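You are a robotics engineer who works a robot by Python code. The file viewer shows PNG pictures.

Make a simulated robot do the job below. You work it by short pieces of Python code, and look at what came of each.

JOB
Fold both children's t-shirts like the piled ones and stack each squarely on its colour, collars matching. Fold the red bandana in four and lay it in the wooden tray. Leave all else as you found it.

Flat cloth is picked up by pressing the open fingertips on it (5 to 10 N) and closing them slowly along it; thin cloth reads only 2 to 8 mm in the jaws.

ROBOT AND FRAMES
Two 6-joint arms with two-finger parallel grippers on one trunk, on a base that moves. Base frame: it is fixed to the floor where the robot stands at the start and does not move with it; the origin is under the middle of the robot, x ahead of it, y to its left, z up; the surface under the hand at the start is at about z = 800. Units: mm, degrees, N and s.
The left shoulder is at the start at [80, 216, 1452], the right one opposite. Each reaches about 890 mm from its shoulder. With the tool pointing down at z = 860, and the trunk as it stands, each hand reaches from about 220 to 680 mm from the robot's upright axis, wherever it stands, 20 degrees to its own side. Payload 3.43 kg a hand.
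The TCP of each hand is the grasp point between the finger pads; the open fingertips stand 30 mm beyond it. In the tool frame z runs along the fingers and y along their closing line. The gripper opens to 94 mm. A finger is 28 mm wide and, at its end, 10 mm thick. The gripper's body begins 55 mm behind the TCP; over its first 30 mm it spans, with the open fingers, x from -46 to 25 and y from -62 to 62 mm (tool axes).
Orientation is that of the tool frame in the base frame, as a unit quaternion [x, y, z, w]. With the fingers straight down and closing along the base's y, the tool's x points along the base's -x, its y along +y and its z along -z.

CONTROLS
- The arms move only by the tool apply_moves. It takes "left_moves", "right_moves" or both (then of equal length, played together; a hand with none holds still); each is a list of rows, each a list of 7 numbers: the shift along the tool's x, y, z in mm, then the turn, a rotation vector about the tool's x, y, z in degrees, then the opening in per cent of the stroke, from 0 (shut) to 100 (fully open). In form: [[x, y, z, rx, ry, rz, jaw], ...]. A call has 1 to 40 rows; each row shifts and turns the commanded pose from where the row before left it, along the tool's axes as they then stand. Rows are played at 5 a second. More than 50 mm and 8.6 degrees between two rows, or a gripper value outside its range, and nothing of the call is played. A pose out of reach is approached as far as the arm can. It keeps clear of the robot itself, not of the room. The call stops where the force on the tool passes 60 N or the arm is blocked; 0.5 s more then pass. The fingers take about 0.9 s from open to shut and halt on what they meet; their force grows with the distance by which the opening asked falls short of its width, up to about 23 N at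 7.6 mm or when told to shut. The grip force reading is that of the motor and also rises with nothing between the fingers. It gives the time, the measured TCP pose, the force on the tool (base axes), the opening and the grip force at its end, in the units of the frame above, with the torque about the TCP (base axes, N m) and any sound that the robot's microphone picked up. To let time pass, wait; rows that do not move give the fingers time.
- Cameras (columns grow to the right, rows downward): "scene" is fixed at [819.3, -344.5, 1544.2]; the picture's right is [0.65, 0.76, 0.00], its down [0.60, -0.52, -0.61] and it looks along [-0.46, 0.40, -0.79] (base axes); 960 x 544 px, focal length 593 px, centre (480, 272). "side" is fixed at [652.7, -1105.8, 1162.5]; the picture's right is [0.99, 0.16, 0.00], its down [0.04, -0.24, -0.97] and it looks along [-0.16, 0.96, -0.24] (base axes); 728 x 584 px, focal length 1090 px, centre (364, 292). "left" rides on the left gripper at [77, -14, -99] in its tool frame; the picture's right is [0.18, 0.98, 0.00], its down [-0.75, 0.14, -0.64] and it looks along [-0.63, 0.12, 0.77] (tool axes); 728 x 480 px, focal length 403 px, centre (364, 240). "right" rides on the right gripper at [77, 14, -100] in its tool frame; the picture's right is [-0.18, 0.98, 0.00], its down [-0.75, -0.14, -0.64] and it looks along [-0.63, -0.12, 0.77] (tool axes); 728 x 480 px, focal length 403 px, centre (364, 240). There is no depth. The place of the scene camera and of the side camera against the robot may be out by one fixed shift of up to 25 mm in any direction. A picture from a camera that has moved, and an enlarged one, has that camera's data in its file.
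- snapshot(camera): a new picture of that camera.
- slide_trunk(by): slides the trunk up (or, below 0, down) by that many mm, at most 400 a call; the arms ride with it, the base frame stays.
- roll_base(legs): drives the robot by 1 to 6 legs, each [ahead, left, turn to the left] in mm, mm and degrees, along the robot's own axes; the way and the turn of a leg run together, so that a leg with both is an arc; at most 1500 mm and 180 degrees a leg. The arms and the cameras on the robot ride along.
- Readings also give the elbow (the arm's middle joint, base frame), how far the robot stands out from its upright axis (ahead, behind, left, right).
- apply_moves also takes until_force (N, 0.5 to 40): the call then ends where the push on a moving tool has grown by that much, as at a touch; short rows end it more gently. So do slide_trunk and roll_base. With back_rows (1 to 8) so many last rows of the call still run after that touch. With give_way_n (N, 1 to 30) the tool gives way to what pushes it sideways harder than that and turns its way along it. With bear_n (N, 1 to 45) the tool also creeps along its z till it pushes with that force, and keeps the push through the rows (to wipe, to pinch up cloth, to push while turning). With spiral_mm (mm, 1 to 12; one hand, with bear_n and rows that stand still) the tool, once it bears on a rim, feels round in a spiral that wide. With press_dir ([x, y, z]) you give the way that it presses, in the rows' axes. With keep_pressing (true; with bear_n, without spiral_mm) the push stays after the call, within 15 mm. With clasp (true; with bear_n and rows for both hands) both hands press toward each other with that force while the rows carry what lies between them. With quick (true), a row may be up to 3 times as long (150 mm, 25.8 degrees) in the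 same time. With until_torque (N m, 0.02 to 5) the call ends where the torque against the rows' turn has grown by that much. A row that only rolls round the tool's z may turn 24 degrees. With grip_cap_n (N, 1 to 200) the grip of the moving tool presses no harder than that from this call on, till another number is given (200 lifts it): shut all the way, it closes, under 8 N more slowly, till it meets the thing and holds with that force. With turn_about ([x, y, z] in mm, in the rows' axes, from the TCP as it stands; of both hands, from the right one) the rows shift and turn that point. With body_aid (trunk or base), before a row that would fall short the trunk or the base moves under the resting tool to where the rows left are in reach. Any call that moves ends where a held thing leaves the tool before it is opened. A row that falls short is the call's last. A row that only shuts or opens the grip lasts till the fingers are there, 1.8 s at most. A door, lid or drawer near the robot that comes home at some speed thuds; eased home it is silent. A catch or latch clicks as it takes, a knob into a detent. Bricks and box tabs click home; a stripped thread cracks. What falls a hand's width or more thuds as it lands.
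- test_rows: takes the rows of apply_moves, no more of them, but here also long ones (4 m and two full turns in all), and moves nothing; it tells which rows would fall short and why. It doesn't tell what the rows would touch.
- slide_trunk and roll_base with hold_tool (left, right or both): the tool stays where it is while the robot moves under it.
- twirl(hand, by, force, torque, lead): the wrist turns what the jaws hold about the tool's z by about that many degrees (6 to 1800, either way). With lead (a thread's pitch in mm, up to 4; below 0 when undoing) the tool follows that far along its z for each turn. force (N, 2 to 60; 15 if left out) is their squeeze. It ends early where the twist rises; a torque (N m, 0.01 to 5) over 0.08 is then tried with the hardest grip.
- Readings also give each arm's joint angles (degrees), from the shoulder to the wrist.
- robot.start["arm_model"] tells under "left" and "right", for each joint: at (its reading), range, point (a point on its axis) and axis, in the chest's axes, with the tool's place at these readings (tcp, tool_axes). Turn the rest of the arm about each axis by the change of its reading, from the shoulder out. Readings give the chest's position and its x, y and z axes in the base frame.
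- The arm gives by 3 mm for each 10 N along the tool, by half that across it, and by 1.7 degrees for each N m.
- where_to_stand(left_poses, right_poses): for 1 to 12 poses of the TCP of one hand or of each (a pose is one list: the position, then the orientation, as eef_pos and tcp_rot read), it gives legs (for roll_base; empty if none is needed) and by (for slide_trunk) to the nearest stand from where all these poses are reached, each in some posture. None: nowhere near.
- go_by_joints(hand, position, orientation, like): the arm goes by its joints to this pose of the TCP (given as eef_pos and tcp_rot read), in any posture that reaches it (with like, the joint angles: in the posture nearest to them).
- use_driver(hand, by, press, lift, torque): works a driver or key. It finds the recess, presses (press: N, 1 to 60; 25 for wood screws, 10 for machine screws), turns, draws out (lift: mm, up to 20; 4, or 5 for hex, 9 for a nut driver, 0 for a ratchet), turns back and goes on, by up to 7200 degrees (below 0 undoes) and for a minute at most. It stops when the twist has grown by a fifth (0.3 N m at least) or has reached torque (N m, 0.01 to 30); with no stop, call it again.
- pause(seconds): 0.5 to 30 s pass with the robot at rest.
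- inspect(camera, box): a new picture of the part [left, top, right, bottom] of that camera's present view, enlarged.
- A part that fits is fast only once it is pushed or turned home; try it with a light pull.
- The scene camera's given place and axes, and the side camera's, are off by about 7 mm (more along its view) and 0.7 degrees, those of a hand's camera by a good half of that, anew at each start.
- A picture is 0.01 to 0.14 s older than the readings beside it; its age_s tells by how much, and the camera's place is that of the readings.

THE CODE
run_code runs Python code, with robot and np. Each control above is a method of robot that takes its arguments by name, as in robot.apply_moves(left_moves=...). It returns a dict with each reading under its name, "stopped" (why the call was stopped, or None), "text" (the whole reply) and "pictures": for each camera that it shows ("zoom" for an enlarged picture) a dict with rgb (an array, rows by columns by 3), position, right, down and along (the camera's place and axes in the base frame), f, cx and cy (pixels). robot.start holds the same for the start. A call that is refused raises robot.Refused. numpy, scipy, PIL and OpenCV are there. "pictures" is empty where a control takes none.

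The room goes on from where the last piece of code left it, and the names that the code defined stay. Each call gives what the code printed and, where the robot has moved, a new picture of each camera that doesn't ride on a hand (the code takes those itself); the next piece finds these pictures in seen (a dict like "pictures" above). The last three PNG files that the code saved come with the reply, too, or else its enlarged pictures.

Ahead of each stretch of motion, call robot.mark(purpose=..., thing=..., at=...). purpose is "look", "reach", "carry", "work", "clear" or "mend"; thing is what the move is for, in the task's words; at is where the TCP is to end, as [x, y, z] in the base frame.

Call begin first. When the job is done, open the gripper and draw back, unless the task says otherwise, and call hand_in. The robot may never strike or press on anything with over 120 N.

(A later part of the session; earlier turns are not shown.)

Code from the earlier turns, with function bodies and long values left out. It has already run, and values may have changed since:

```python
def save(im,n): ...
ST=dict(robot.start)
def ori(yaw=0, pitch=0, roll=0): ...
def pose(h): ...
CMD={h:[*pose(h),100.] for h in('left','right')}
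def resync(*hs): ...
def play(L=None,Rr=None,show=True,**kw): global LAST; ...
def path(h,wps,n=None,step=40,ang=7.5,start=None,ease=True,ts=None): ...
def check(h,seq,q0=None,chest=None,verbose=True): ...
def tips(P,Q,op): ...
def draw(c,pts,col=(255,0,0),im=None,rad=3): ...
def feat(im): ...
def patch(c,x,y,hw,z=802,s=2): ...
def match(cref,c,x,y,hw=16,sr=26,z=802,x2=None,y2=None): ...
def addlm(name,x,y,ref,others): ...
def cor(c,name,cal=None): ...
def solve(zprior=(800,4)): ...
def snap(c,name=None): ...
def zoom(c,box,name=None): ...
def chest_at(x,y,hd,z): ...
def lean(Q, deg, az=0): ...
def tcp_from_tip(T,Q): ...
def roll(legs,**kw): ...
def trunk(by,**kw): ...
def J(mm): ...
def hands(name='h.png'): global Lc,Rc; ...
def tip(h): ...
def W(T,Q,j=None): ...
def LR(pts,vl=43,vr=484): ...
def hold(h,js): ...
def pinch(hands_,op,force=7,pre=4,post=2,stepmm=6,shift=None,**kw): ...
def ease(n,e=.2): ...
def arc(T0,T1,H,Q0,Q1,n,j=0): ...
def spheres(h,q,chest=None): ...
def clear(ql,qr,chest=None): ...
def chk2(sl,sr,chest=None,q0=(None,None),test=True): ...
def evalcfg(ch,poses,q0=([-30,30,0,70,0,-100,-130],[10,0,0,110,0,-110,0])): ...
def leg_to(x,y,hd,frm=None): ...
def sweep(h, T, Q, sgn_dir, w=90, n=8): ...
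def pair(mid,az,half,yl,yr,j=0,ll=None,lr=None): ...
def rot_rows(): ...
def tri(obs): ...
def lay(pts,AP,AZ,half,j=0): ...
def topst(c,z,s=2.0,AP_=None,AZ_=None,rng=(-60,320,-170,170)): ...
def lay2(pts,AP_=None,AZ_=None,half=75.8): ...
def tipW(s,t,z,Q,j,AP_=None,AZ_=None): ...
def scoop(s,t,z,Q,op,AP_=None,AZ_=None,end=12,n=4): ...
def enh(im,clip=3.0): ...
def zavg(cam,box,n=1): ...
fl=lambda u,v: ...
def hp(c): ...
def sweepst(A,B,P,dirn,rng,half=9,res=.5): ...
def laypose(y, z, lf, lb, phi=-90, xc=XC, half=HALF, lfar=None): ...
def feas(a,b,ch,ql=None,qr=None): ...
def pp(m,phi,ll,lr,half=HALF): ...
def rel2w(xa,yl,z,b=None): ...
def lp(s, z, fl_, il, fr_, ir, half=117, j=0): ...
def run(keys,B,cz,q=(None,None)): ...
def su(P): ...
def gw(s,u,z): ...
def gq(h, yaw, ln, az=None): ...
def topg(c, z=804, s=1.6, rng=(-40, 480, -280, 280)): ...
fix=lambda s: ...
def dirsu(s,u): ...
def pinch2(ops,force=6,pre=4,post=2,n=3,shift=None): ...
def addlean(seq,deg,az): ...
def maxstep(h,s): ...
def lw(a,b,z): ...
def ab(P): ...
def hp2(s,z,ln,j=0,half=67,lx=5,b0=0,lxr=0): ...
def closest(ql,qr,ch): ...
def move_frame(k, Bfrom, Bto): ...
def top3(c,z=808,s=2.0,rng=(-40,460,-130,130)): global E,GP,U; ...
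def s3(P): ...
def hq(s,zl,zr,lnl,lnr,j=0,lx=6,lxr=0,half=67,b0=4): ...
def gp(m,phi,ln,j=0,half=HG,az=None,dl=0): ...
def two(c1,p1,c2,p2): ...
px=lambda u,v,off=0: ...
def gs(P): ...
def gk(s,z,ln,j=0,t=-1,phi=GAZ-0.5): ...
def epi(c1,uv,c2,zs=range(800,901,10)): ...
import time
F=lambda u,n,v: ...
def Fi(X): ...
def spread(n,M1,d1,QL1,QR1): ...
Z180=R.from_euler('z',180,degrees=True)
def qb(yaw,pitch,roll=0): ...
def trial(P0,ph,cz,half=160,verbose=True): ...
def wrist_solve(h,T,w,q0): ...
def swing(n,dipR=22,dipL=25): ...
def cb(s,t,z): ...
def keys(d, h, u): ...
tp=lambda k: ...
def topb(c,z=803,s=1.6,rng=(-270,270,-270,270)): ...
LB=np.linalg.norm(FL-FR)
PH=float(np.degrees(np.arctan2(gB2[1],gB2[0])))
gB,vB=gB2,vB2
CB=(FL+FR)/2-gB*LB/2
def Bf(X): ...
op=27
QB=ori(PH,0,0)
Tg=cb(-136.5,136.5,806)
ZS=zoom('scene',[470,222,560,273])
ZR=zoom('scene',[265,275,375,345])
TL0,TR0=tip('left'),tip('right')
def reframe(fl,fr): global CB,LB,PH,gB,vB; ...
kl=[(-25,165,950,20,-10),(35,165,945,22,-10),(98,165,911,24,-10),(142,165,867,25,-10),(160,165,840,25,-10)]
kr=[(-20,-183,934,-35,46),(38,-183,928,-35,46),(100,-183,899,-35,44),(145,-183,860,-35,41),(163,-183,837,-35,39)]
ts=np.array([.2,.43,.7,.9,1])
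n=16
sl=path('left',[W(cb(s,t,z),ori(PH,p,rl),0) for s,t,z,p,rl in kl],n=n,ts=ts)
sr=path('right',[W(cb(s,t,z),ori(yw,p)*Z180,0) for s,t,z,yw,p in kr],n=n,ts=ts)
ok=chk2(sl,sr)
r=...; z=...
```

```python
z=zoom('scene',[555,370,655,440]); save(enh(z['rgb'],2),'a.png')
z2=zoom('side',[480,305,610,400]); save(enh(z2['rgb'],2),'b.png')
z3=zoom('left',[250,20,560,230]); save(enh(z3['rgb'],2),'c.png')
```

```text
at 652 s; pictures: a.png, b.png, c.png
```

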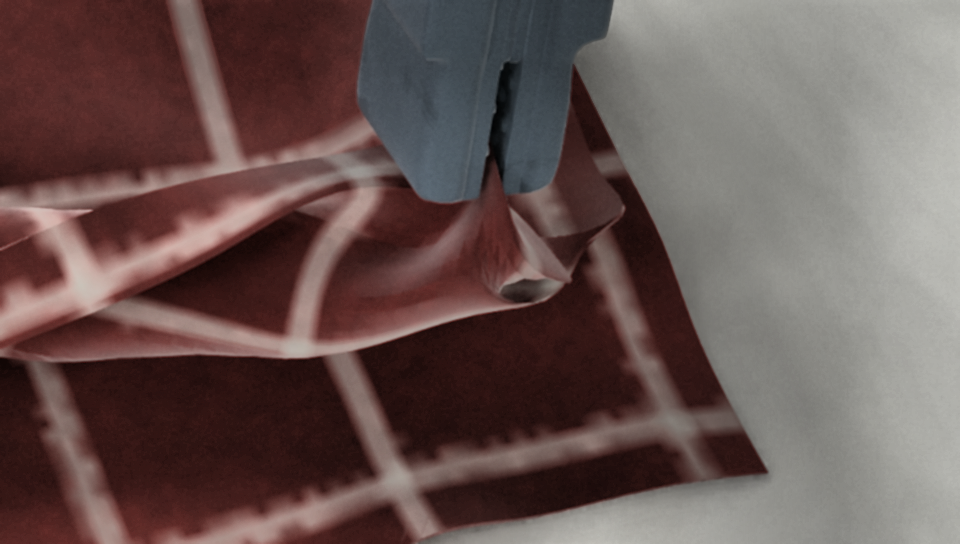

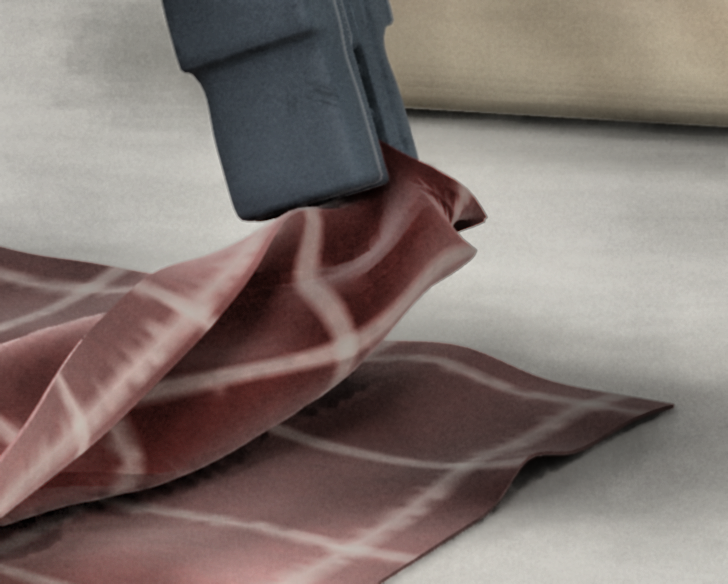

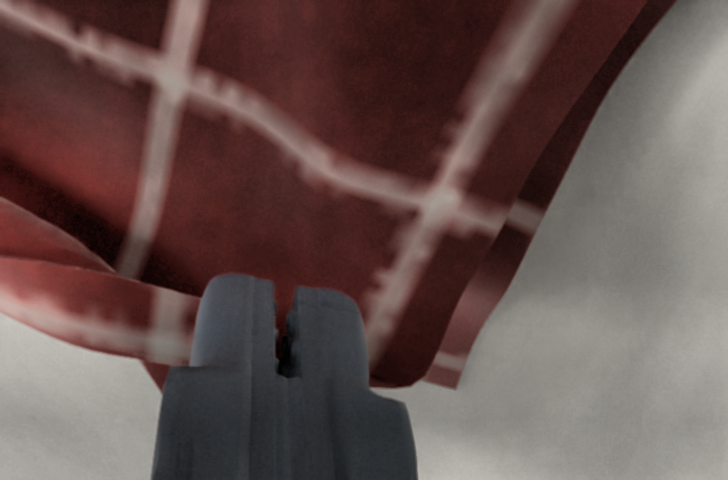

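```python
reframe((211,203),(203,-204)); resync(); print(Bf(tip('left')),Bf(tip('right')))
def LA(sA,h,p,t=165): return W(cb(sA-37*np.cos(np.radians(p)),t,801+h-37*np.sin(np.radians(p))*.5),ori(PH,p,-10),0)
def RA(s,h,p,t=-182): return W(cb(s,t,801+h),ori(-35,p)*Z180,0)
b_l=[LA(150,92,20),LA(90,135,16),LA(20,148,14),LA(-42,116,10)]; b_r=[RA(122,84,42),RA(72,124,45),RA(15,136,46),RA(-38,108,42)]
f_l=[LA(10,118,9),LA(70,100,7),LA(120,66,5),LA(146,34,4)]; f_r=[RA(22,112,44),RA(85,97,43),RA(137,64,41),RA(168,32,39)]
t1=np.array([.26,.52,.77,1]); t2=np.array([.25,.53,.8,1])
sl=path('left',b_l,n=12,ts=t1); sr=path('right',b_r,n=12,ts=t1)
sl+=path('left',f_l,n=14,ts=t2,start=sl[-1]); sr+=path('right',f_r,n=14,ts=t2,start=sr[-1])
print(maxstep('left',sl),maxstep('right',sr),[round(np.linalg.norm(tp(a)-tp(b))) for a,b in zip(sl,sr)][::2]); ok=chk2(sl,sr); print(ok)
if ok:
    robot.mark(purpose='mend',thing='red bandana',at=[float(v) for v in (sl[-1][0]+sr[-1][0])/2])
    r=play(sl,sr); time.sleep(.3); Sc=snap('scene'); save(topb(Sc),'t.png'); hands('h.png')
    z=zoom('scene',[280,300,690,540]); save(enh(z['rgb'],2),'a.png')
```

```text
-26.1 407 [443. -86.   0.] [716.   7.   0.] [ 537. -358.    0.]
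[154.9 163.7 842. ] [ 164.4 -182.9  836.9]
(np.float64(28.3), np.float64(1.9)) (np.float64(24.6), np.float64(1.7)) [347, 347, 347, 348, 349, 349, 349, 350, 351, 351, 351, 351, 352]
left n 26 worst 0.0 min [ -20.   -4.    0.   61.   10. -108.   -6.] max [-17.  29.   0. 120.  12. -70.  -1.] maxstep 6.5
right n 26 worst 0.0 min [ -19.  -44.    0.  103.  -35.  -66. -154.] max [  11.  -10.    0.  137.  -16.  -57. -122.] maxstep 5.9
clearance min 227 at 16 end 228
every row is in reach
True
t 657.8 stopped: None
  left [613.3  20.3 862. ] z-ax [-0.02 -0.19 -0.98] y-ax [ 0.44  0.88 -0.17] F [0.2, 0.1, 0.0] open 1.9 grip 23.4 q [-19.6, 29.1, 0.0, 60.8, 10.4, -86.7, -4.0] err [-0.2  0.1 -1.2]
  right [ 497.6 -312.1  856.4] z-ax [ 0.51 -0.36 -0.78] y-ax [-0.57 -0.82  0.  ] F [-0.2, 1.0, -0.3] open 6.4 grip 4.2 q [10.7, -9.9, 0.0, 103.1, -15.6, -57.5, -154.6] err [-0.4  0.   0.1]
at 658 s; pictures: scene, side, t.png, h.png, a.png
```

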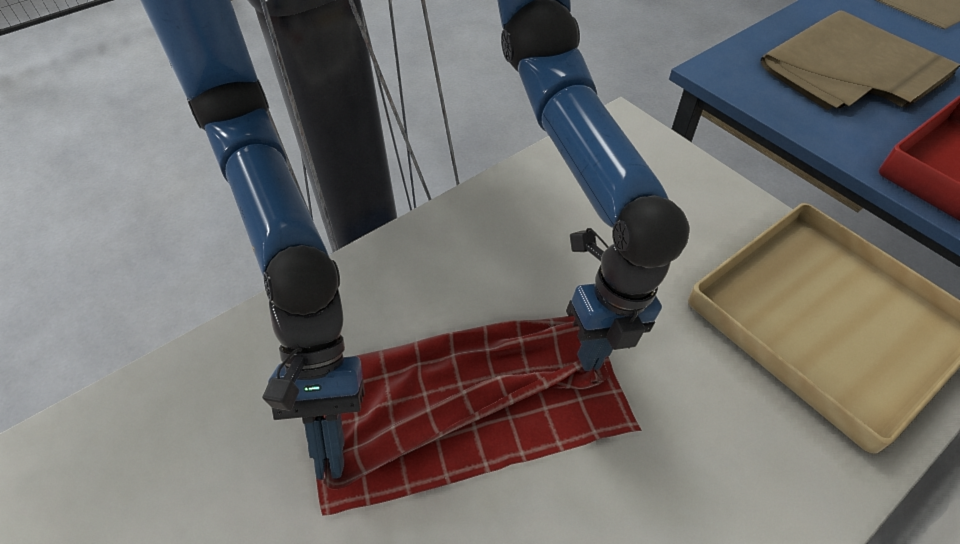

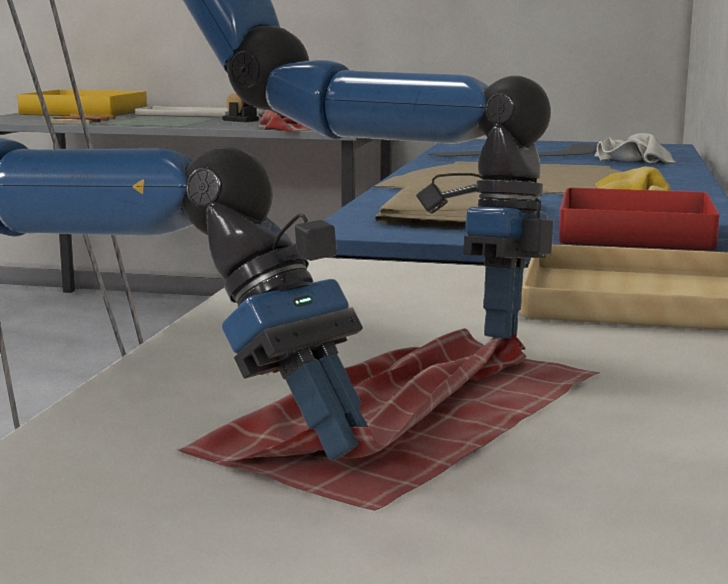

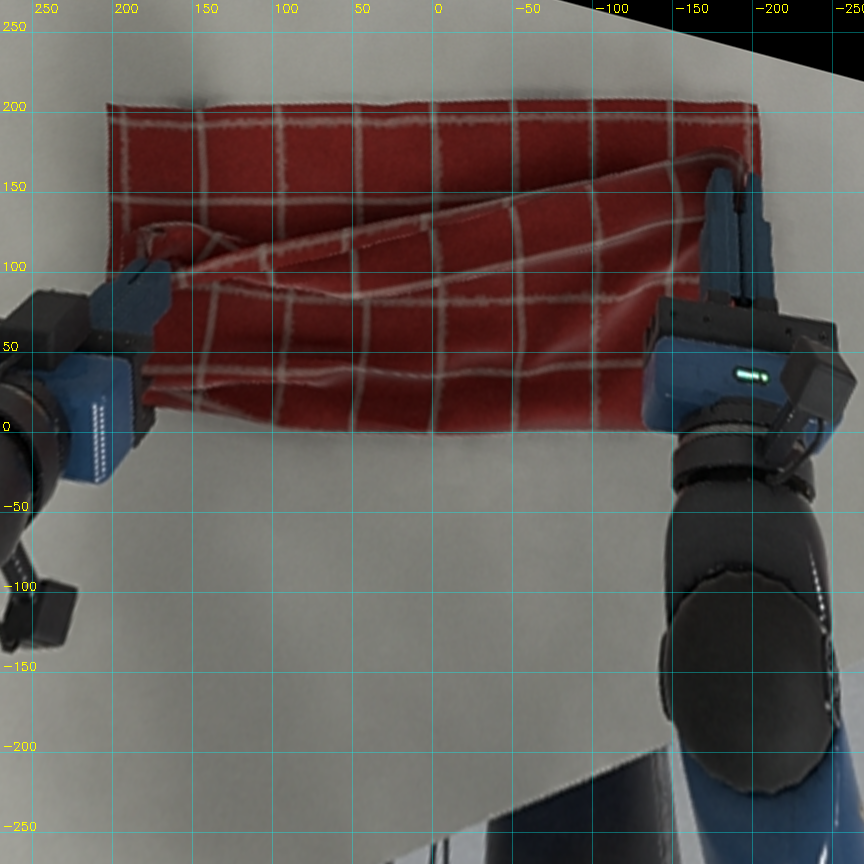

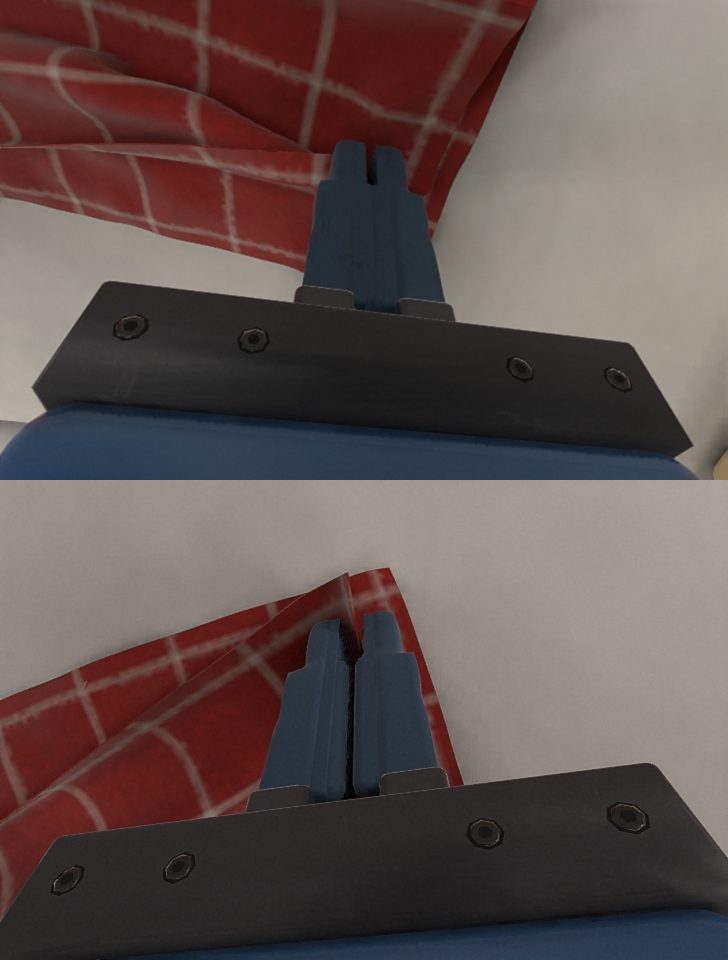

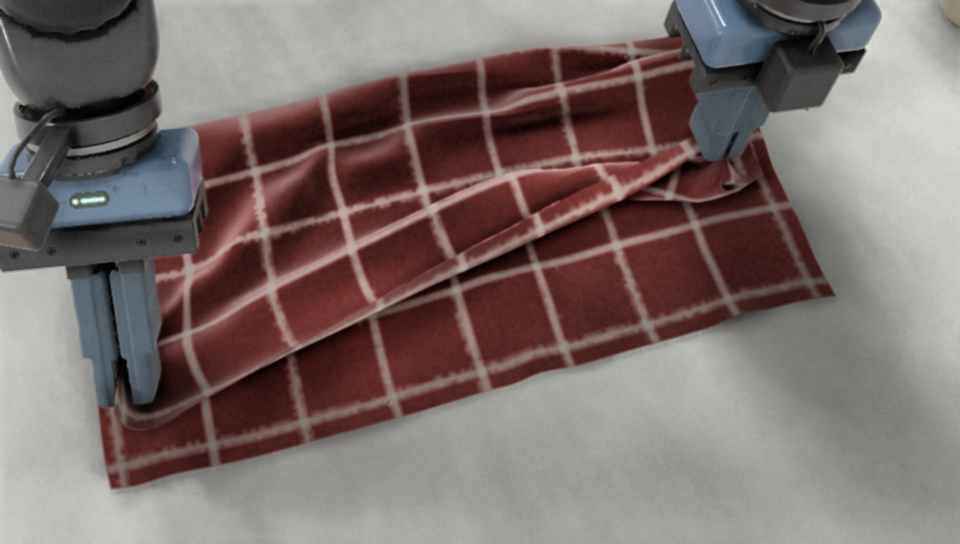

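```python
resync()
sl=path('left',[LA(154,24,3),LA(160,16,2)],n=4); sr=path('right',[RA(176,20,38,-181),RA(181,13,37,-181)],n=4)
print(Bf(tp(sl[-1])),Bf(tp(sr[-1]))); ok=chk2(sl,sr)
if ok:
    robot.mark(purpose='work',thing='red bandana',at=[float(v) for v in (sl[-1][0]+sr[-1][0])/2])
    r=play(sl,sr); Sc=snap('scene'); save(topb(Sc),'t.png'); hands('h.png')
    z=zoom('scene',[280,300,690,540]); save(enh(z['rgb'],2),'a.png')
```

```text
[123.  165.  816.4] [ 181. -181.  814.]
left n 4 worst 0.0 min [-20.  30.   0.  48.  10. -86.  -5.] max [-20.  35.   0.  59.  10. -82.  -4.] maxstep 4.4
right n 4 worst 0.0 min [  11.   -9.    0.   97.  -16.  -57. -155.] max [  11.   -7.    0.  102.  -15.  -56. -155.] maxstep 1.9
clearance min 227 at 2 end 228
every row is in reach
t 659.0 stopped: None
  left [626.7  13.9 846.2] z-ax [-0.04 -0.17 -0.98] y-ax [ 0.44  0.88 -0.17] F [-0.1, 0.9, 1.0] open 1.9 grip 22.5 q [-19.8, 34.2, 0.0, 49.3, 10.1, -81.8, -4.6] err [-0.2  0.3  0.3]
  right [ 511.4 -317.3  837.3] z-ax [ 0.49 -0.35 -0.8 ] y-ax [-0.57 -0.82  0.  ] F [0.0, 0.6, 0.1] open 6.4 grip 4.4 q [11.2, -6.7, 0.0, 97.2, -15.0, -56.4, -154.9] err [ 0.6  0.1 -0.7]
at 659 s; pictures: scene, side, t.png, h.png, a.png
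```

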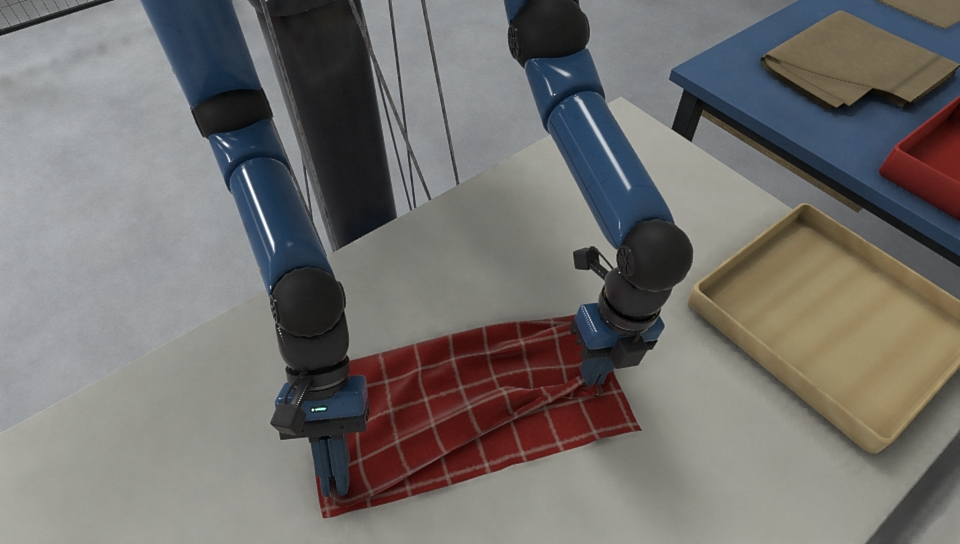

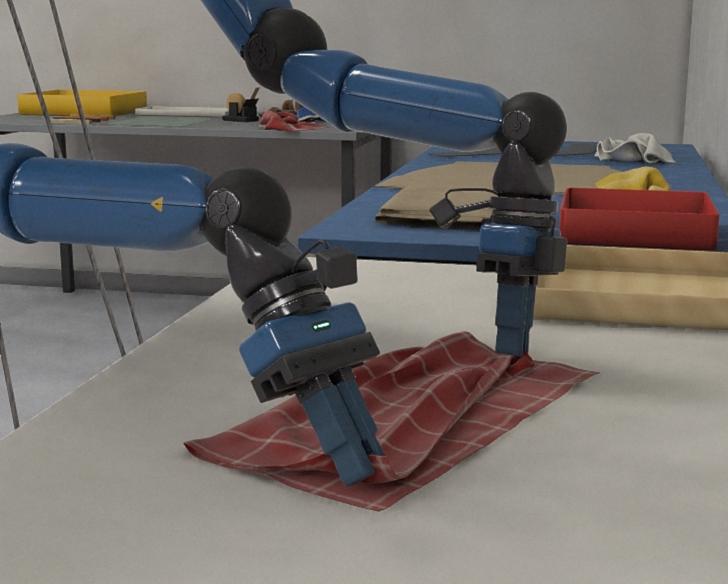

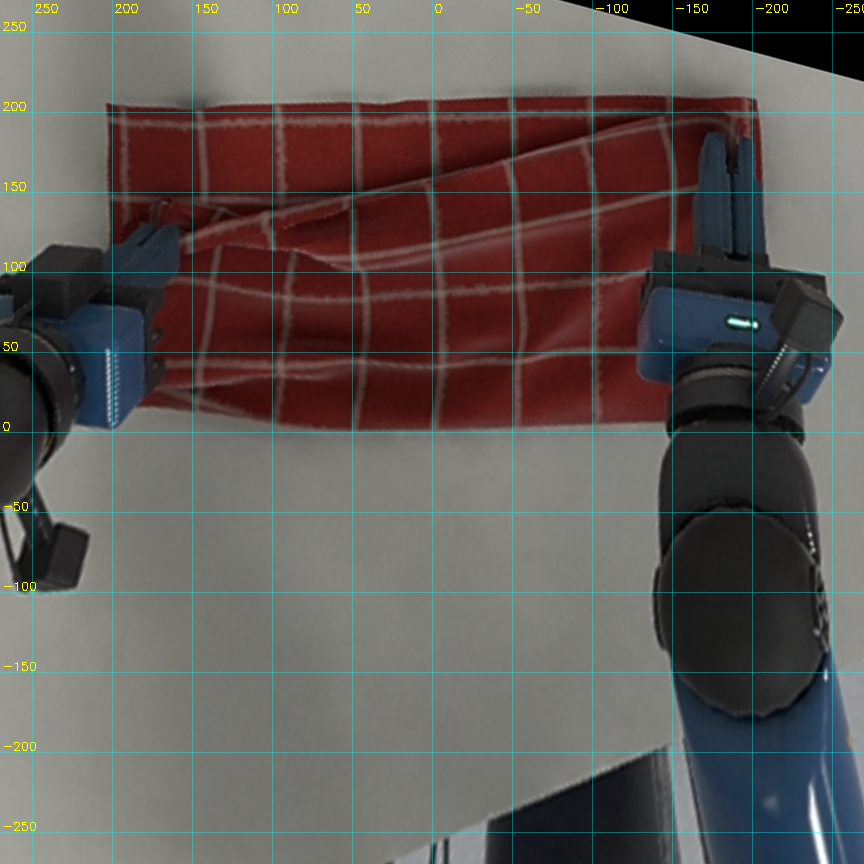

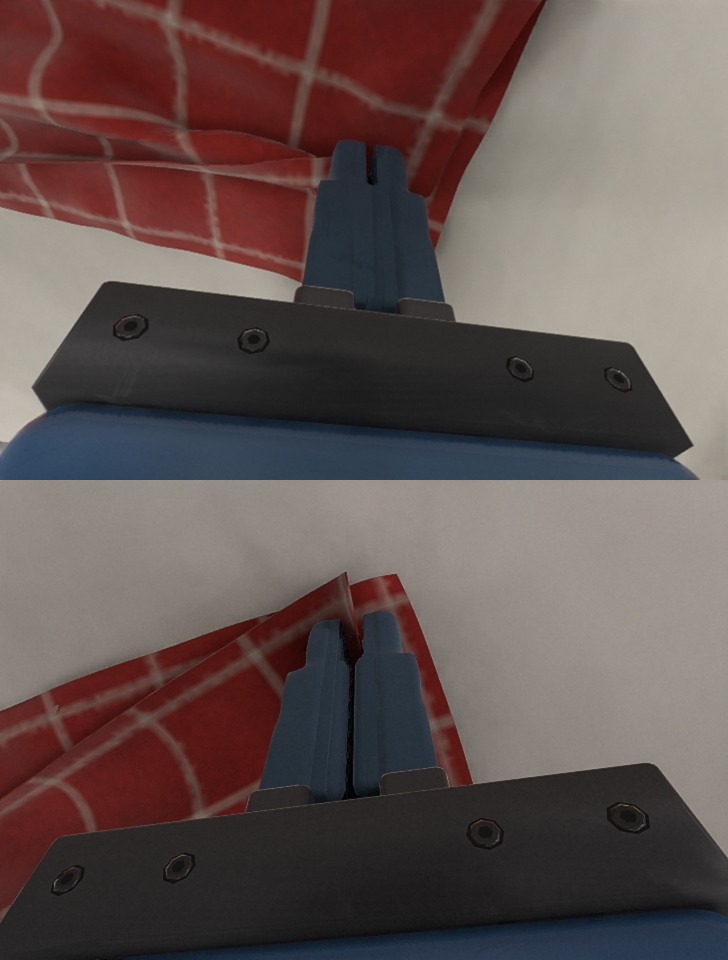

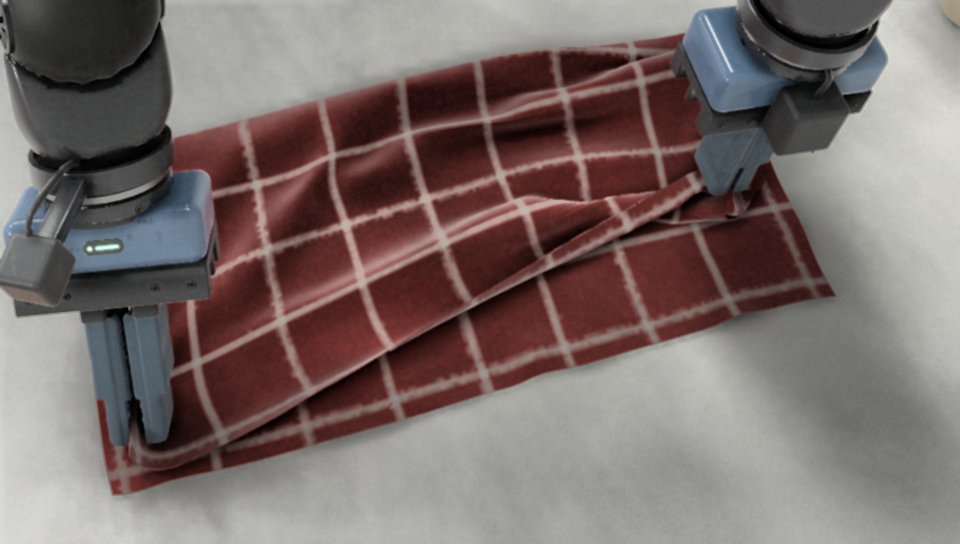

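```python
resync('left'); T0=tip('left'); Q0=CMD['left'][1]
sl=[W(T0+[0,0,1],Q0,J(14)),W(T0+gB*2+[0,0,3],Q0,J(20)),W(T0+gB*5+[0,0,8],Q0,J(22))]
sl+=path('left',[W(T0+gB*12+[0,0,30],ori(PH,6,-7),J(22)),W(T0+gB*0+vB*5+[0,0,58],ori(PH,10,-3),J(22))],n=4,start=sl[-1])
print(check('left',sl)[0],maxstep('left',sl))
robot.mark(purpose='clear',thing='red bandana',at=[float(v) for v in sl[-1][0]])
play(sl,None); time.sleep(.5)
Sc=snap('scene'); save(topb(Sc),'t.png')
ZS=zoom('scene',[490,310,670,450]); save(enh(ZS['rgb'],2),'a.png'); ZD=zoom('side',[400,300,620,440]); save(enh(ZD['rgb'],2),'b.png')
```

```text
left n 7 worst 0.0 min [-22.  26.   0.  49.   3. -89.  -5.] max [-20.  35.   0.  73.  10. -82.  -1.] maxstep 8.5
1.512046029379777e-11 (np.float64(18.1), np.float64(3.5))
t 660.9 stopped: None
  left [623.9  16.6 903.8] z-ax [ 0.13 -0.12 -0.98] y-ax [ 0.44  0.89 -0.05] F [1.4, -1.1, -0.6] open 22.1 grip 0.0 q [-22.2, 26.6, 0.0, 72.4, 3.1, -89.3, -0.5] err [ 0.1 -0.3 -0.4]
at 661 s; pictures: scene, side, t.png, a.png, b.png
```

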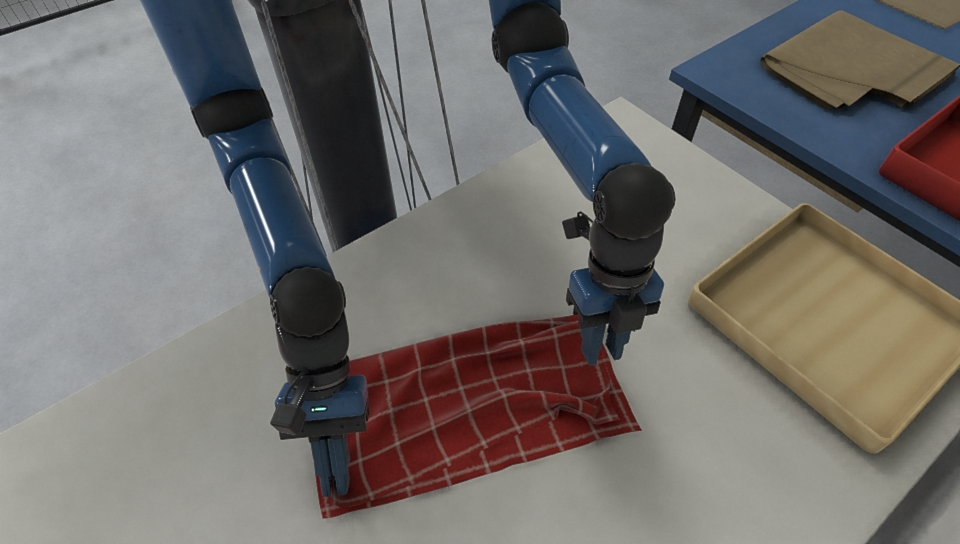

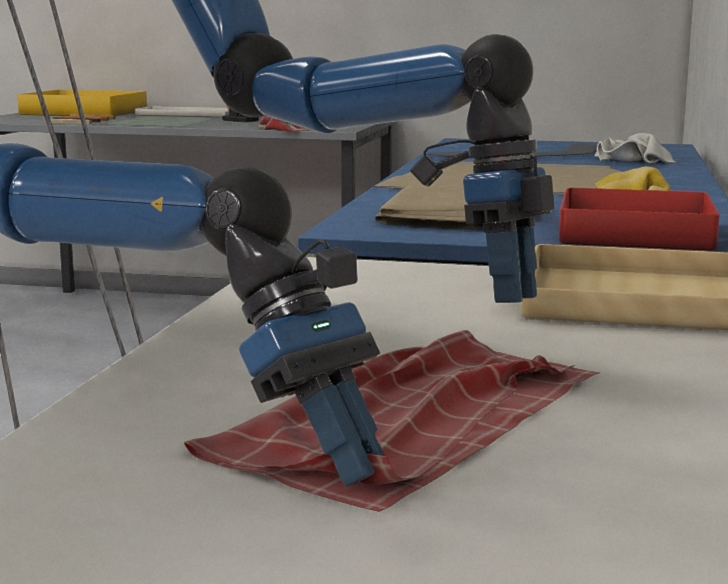

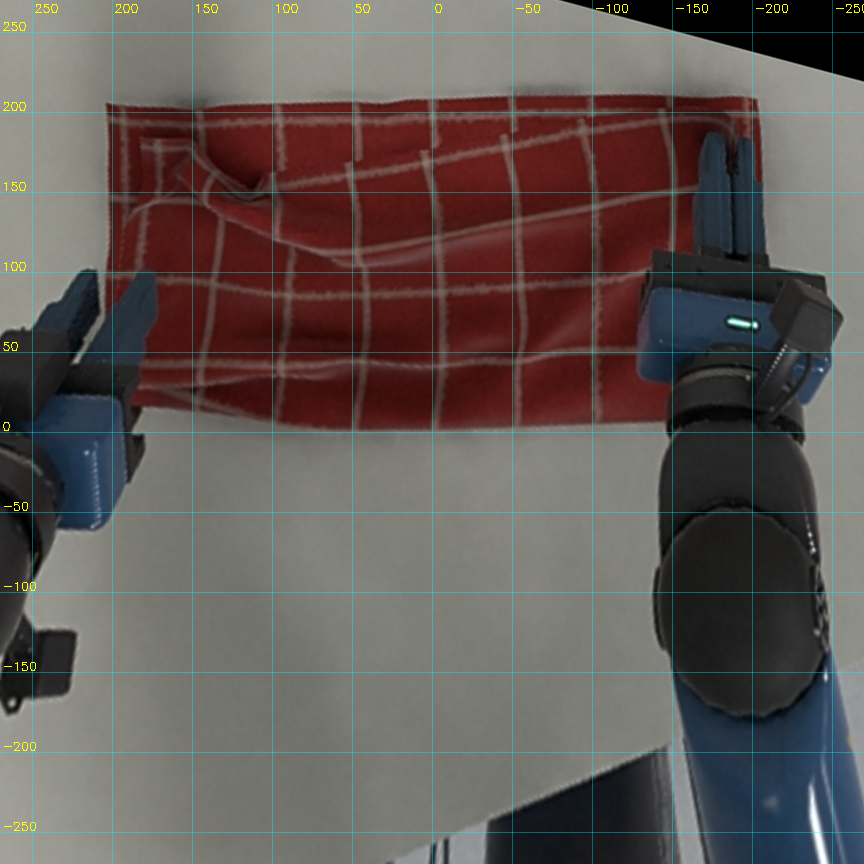

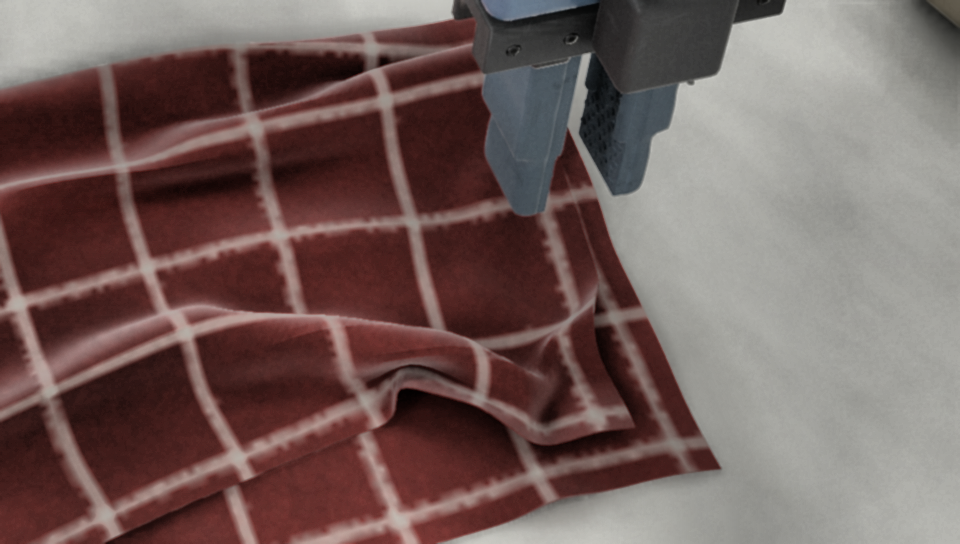

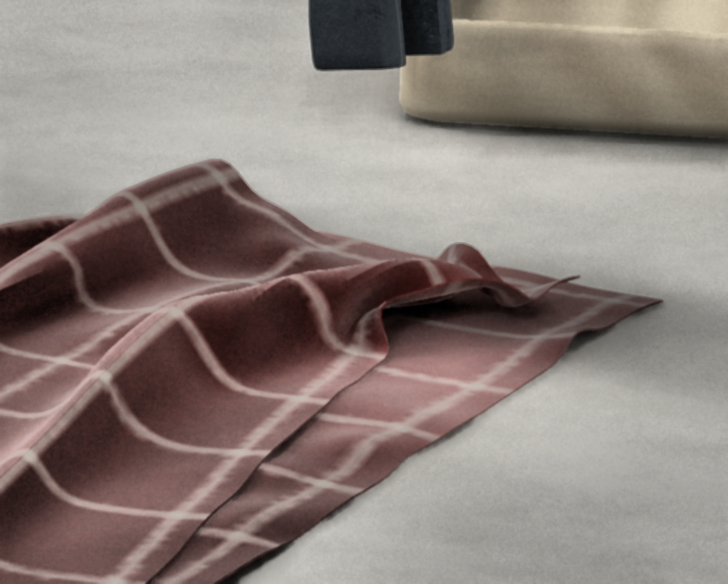

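```python
resync('left')
def G(s,t,z,p=14,op=56,rl=0,yaw=0):
    Q=ori(PH+yaw,p,rl); dz=14*abs(np.sin(np.radians(p)))
    return W(cb(s,t,z+dz),Q,J(op))
zs=805.5
s1=path('left',[G(88,165,830),G(78,165,zs+1)],step=22)
s1+=path('left',[G(40,165,zs),G(-2,165,zs)],n=7,start=s1[-1])
s1+=path('left',[G(-8,155,828),G(35,105,846,16),G(66,72,828,18),G(72,66,zs+1,18)],step=26,start=s1[-1])
s1+=path('left',[G(120,66,zs,20),G(186,66,zs,22)],n=10,start=s1[-1])
s1+=path('left',[G(196,70,822,22),G(185,90,850,20)],n=3,start=s1[-1])
print(len(s1),check('left',s1)[0],maxstep('left',s1)); ok=chk2(s1,hold('right',[0]*len(s1)))
if ok:
    robot.mark(purpose='work',thing='red bandana',at=[float(v) for v in s1[-1][0]])
    play(s1,None); time.sleep(.3)
    Sc=snap('scene'); save(topb(Sc),'t.png')
    ZS=zoom('scene',[310,300,670,520]); save(enh(ZS['rgb'],2),'a.png'); ZD=zoom('side',[320,290,620,500]); save(enh(ZD['rgb'],2),'b.png')
```

```text
left n 33 worst 0.0 min [-37.   2.   0.  45.  -5. -89.  -0.] max [-23.  36.   0.  99.   3. -58.  15.] maxstep 6.4
33 1.872314567273652e-11 (np.float64(29.4), np.float64(2.0))
left n 33 worst 0.0 min [-37.   2.   0.  45.  -5. -89.  -0.] max [-23.  36.   0.  99.   3. -58.  15.] maxstep 6.4
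right n 33 worst 0.0 min [  11.   -7.    0.   97.  -15.  -56. -155.] max [  11.   -7.    0.   97.  -15.  -56. -155.] maxstep 0.0
clearance min 109 at 26 end 143
every row is in reach
t 668.2 stopped: None
  left [639.2 -81.5 883.5] z-ax [ 0.31 -0.15 -0.94] y-ax [0.44 0.9  0.  ] F [1.7, -0.3, -1.3] open 56.0 grip 0.0 q [-32.0, 32.2, 0.0, 57.8, -3.4, -70.0, 9.6] err [0.1 0.1 0.5]
at 670 s; pictures: scene, side, t.png, a.png, b.png
```

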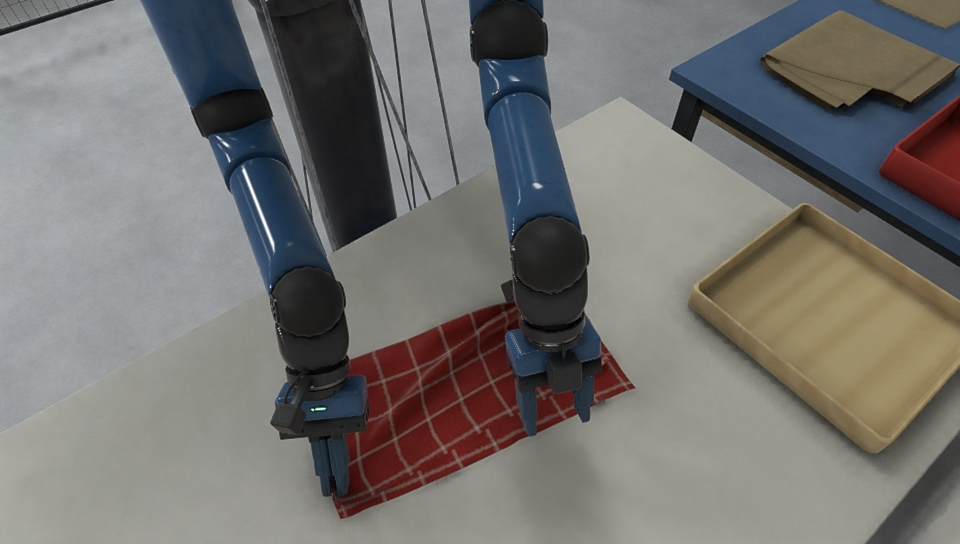

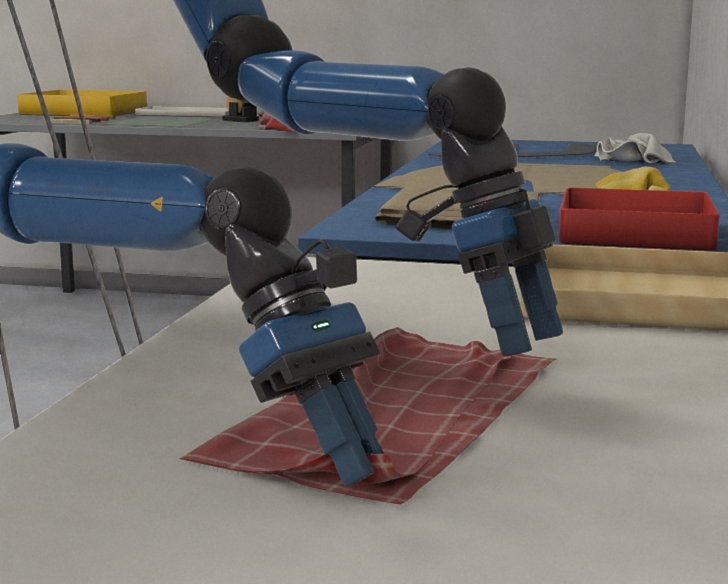

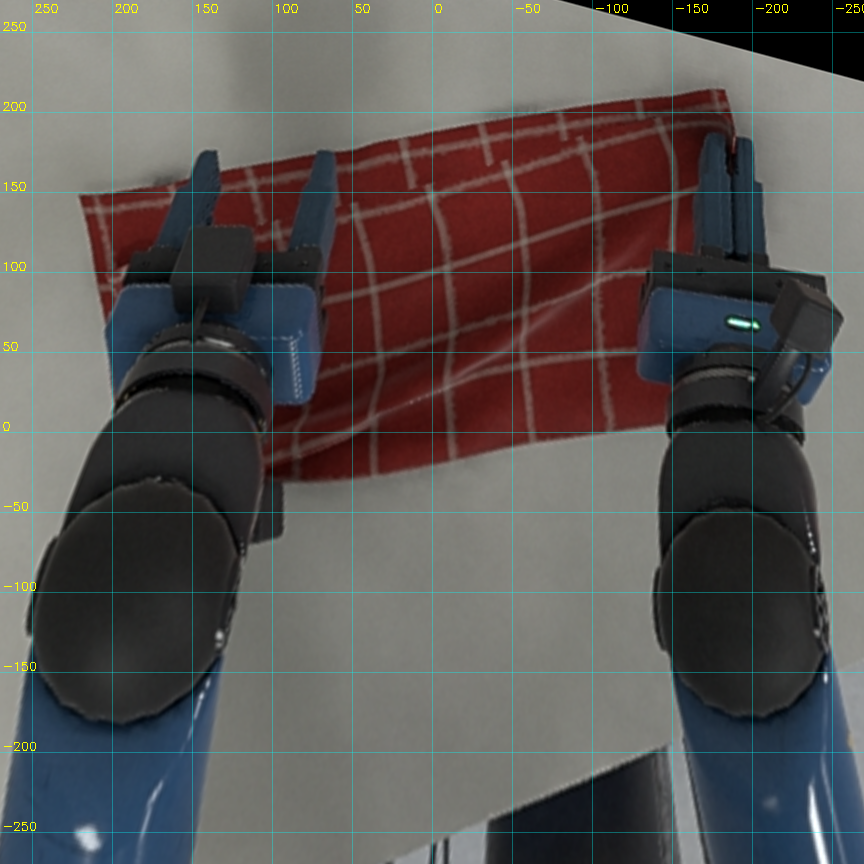

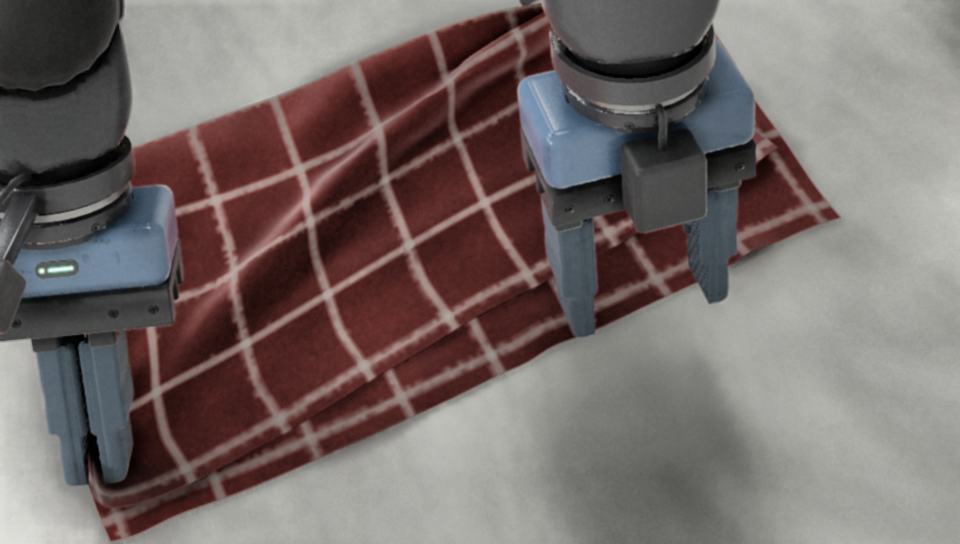

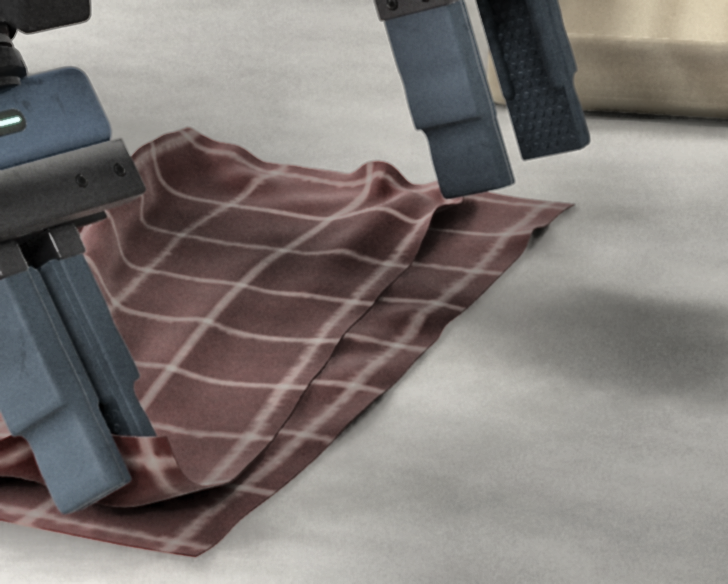

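```python
reframe((148,220),(215,-182)); resync(); print(Bf(tip('left')),Bf(tip('right')))
sl=path('left',[W(cb(172,215,872),ori(PH-15,14,-6),J(30))],n=6); sr=path('right',[W(cb(176,-185,817),ori(-31,37)*Z180,0),W(cb(180,-182,814),ori(-28,37)*Z180,0)],n=6)
ok=chk2(sl,sr)
if ok:
    robot.mark(purpose='mend',thing='red bandana',at=[float(v) for v in sr[-1][0]])
    r=play(sl,sr); time.sleep(.3); Sc=snap('scene'); save(topb(Sc),'t.png'); hands('h.png')
    ZS=zoom('scene',[310,280,670,520]); save(enh(ZS['rgb'],2),'a.png')
```

```text
-16.6 408 [418. -90.   0.] [672.  47.   0.] [ 556. -344.    0.]
[219.9  69.6 855.4] [ 171.5 -197.1  813.4]
left n 6 worst 0.0 min [-31.  24.   0.  60.  -2. -88. -15.] max [-14.  31.   0.  76.   9. -71.   8.] maxstep 5.5
right n 6 worst 0.0 min [  11.   -7.    0.   97.  -15.  -56. -164.] max [  12.   -6.    0.   98.  -10.  -55. -155.] maxstep 2.2
clearance min 151 at 0 end 282
every row is in reach
t 673.8 stopped: None
  left [640.1  74.2 901.2] z-ax [ 0.15 -0.22 -0.96] y-ax [ 0.55  0.83 -0.11] F [1.7, 0.1, 0.8] open 29.1 grip 0.0 q [-13.5, 23.7, 0.0, 75.9, 9.7, -87.7, -15.3] err [0.4 0.8 0.3]
  right [ 522.8 -306.9  838.6] z-ax [ 0.53 -0.28 -0.8 ] y-ax [-0.47 -0.88 -0.  ] F [-0.6, 0.4, -0.4] open 6.1 grip 4.6 q [11.8, -6.2, 0.0, 96.9, -9.3, -54.8, -164.3] err [0.3 0.4 0.6]
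at 676 s; pictures: scene, side, t.png, h.png, a.png
```

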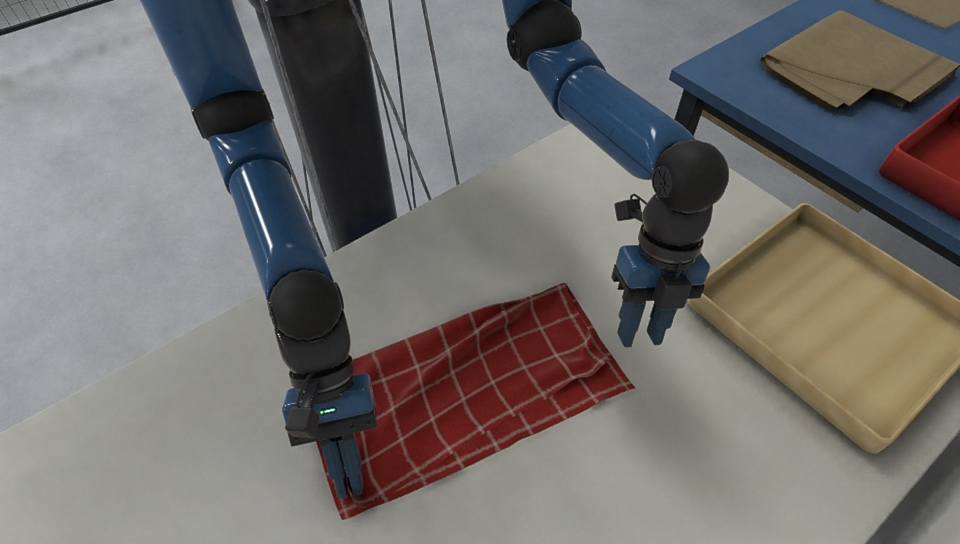

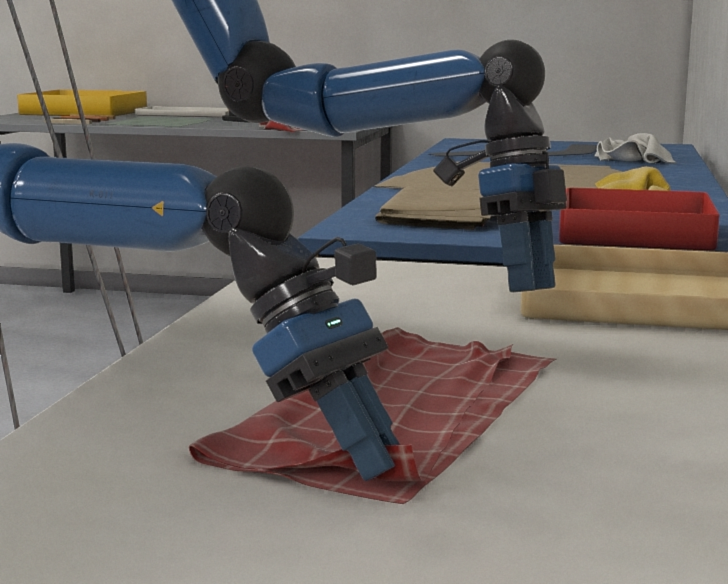

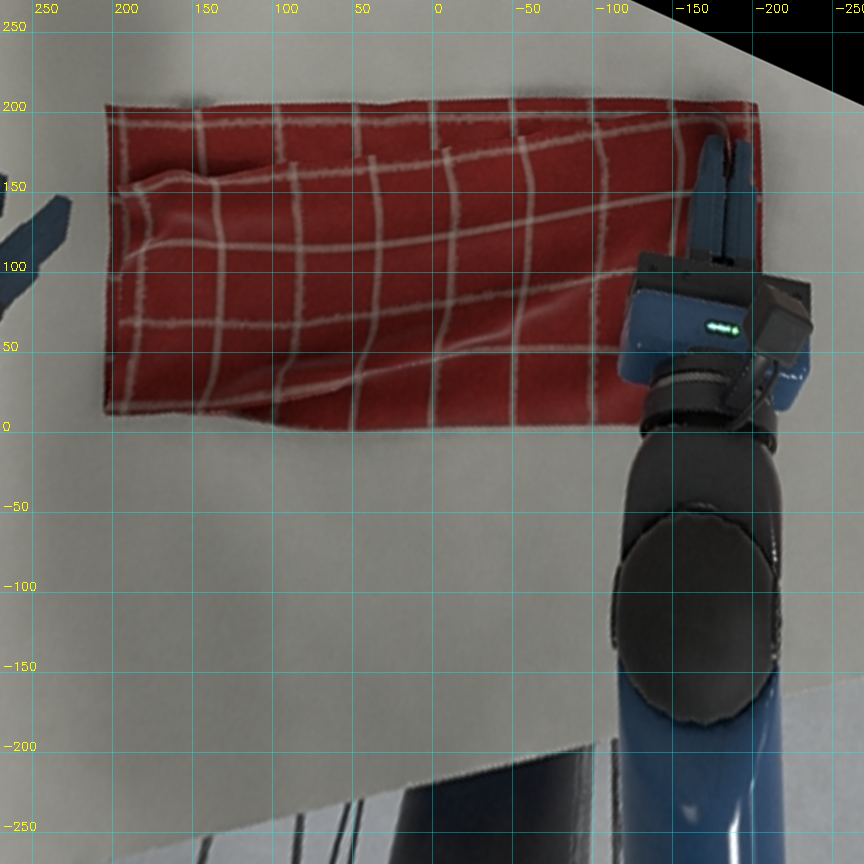

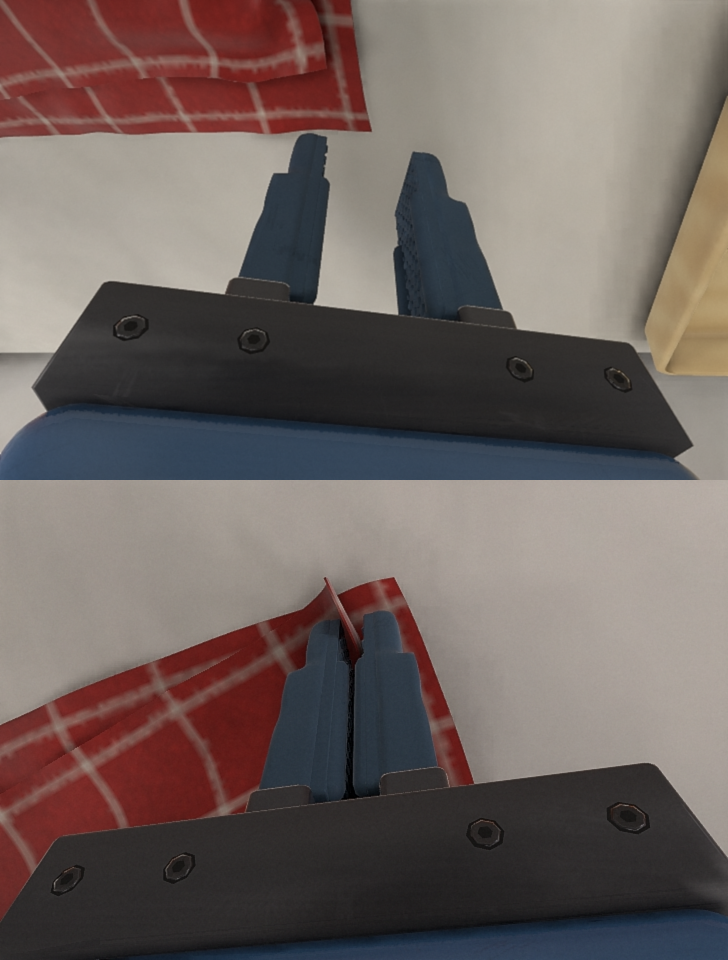

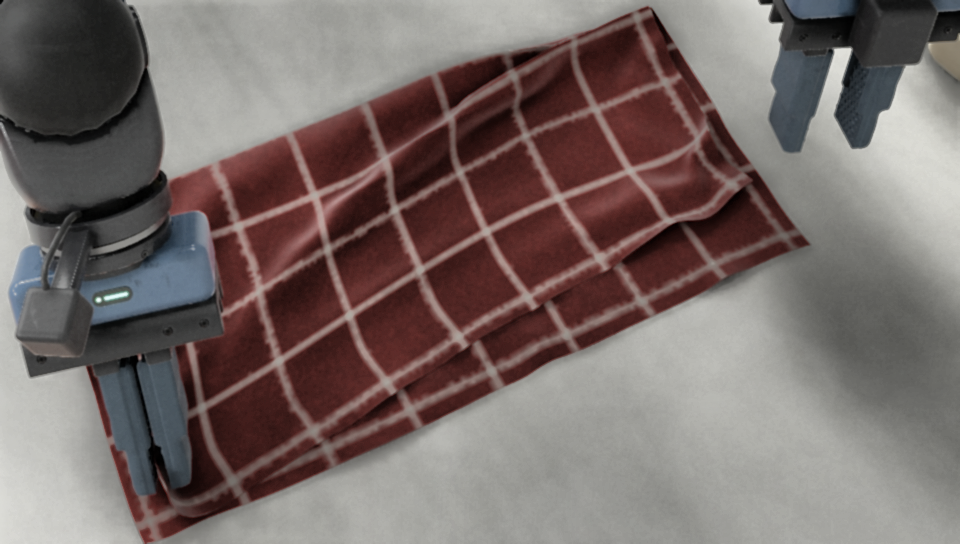

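```python
ZL=zoom('left',[170,0,390,145]); save(enh(ZL['rgb'],2),'a.png')
ZS=zoom('scene',[545,325,645,400]); save(enh(ZS['rgb'],2),'b.png')
ZD=zoom('side',[370,310,570,400]); save(enh(ZD['rgb'],2),'c.png')
```

```text
at 677 s; pictures: a.png, b.png, c.png
```

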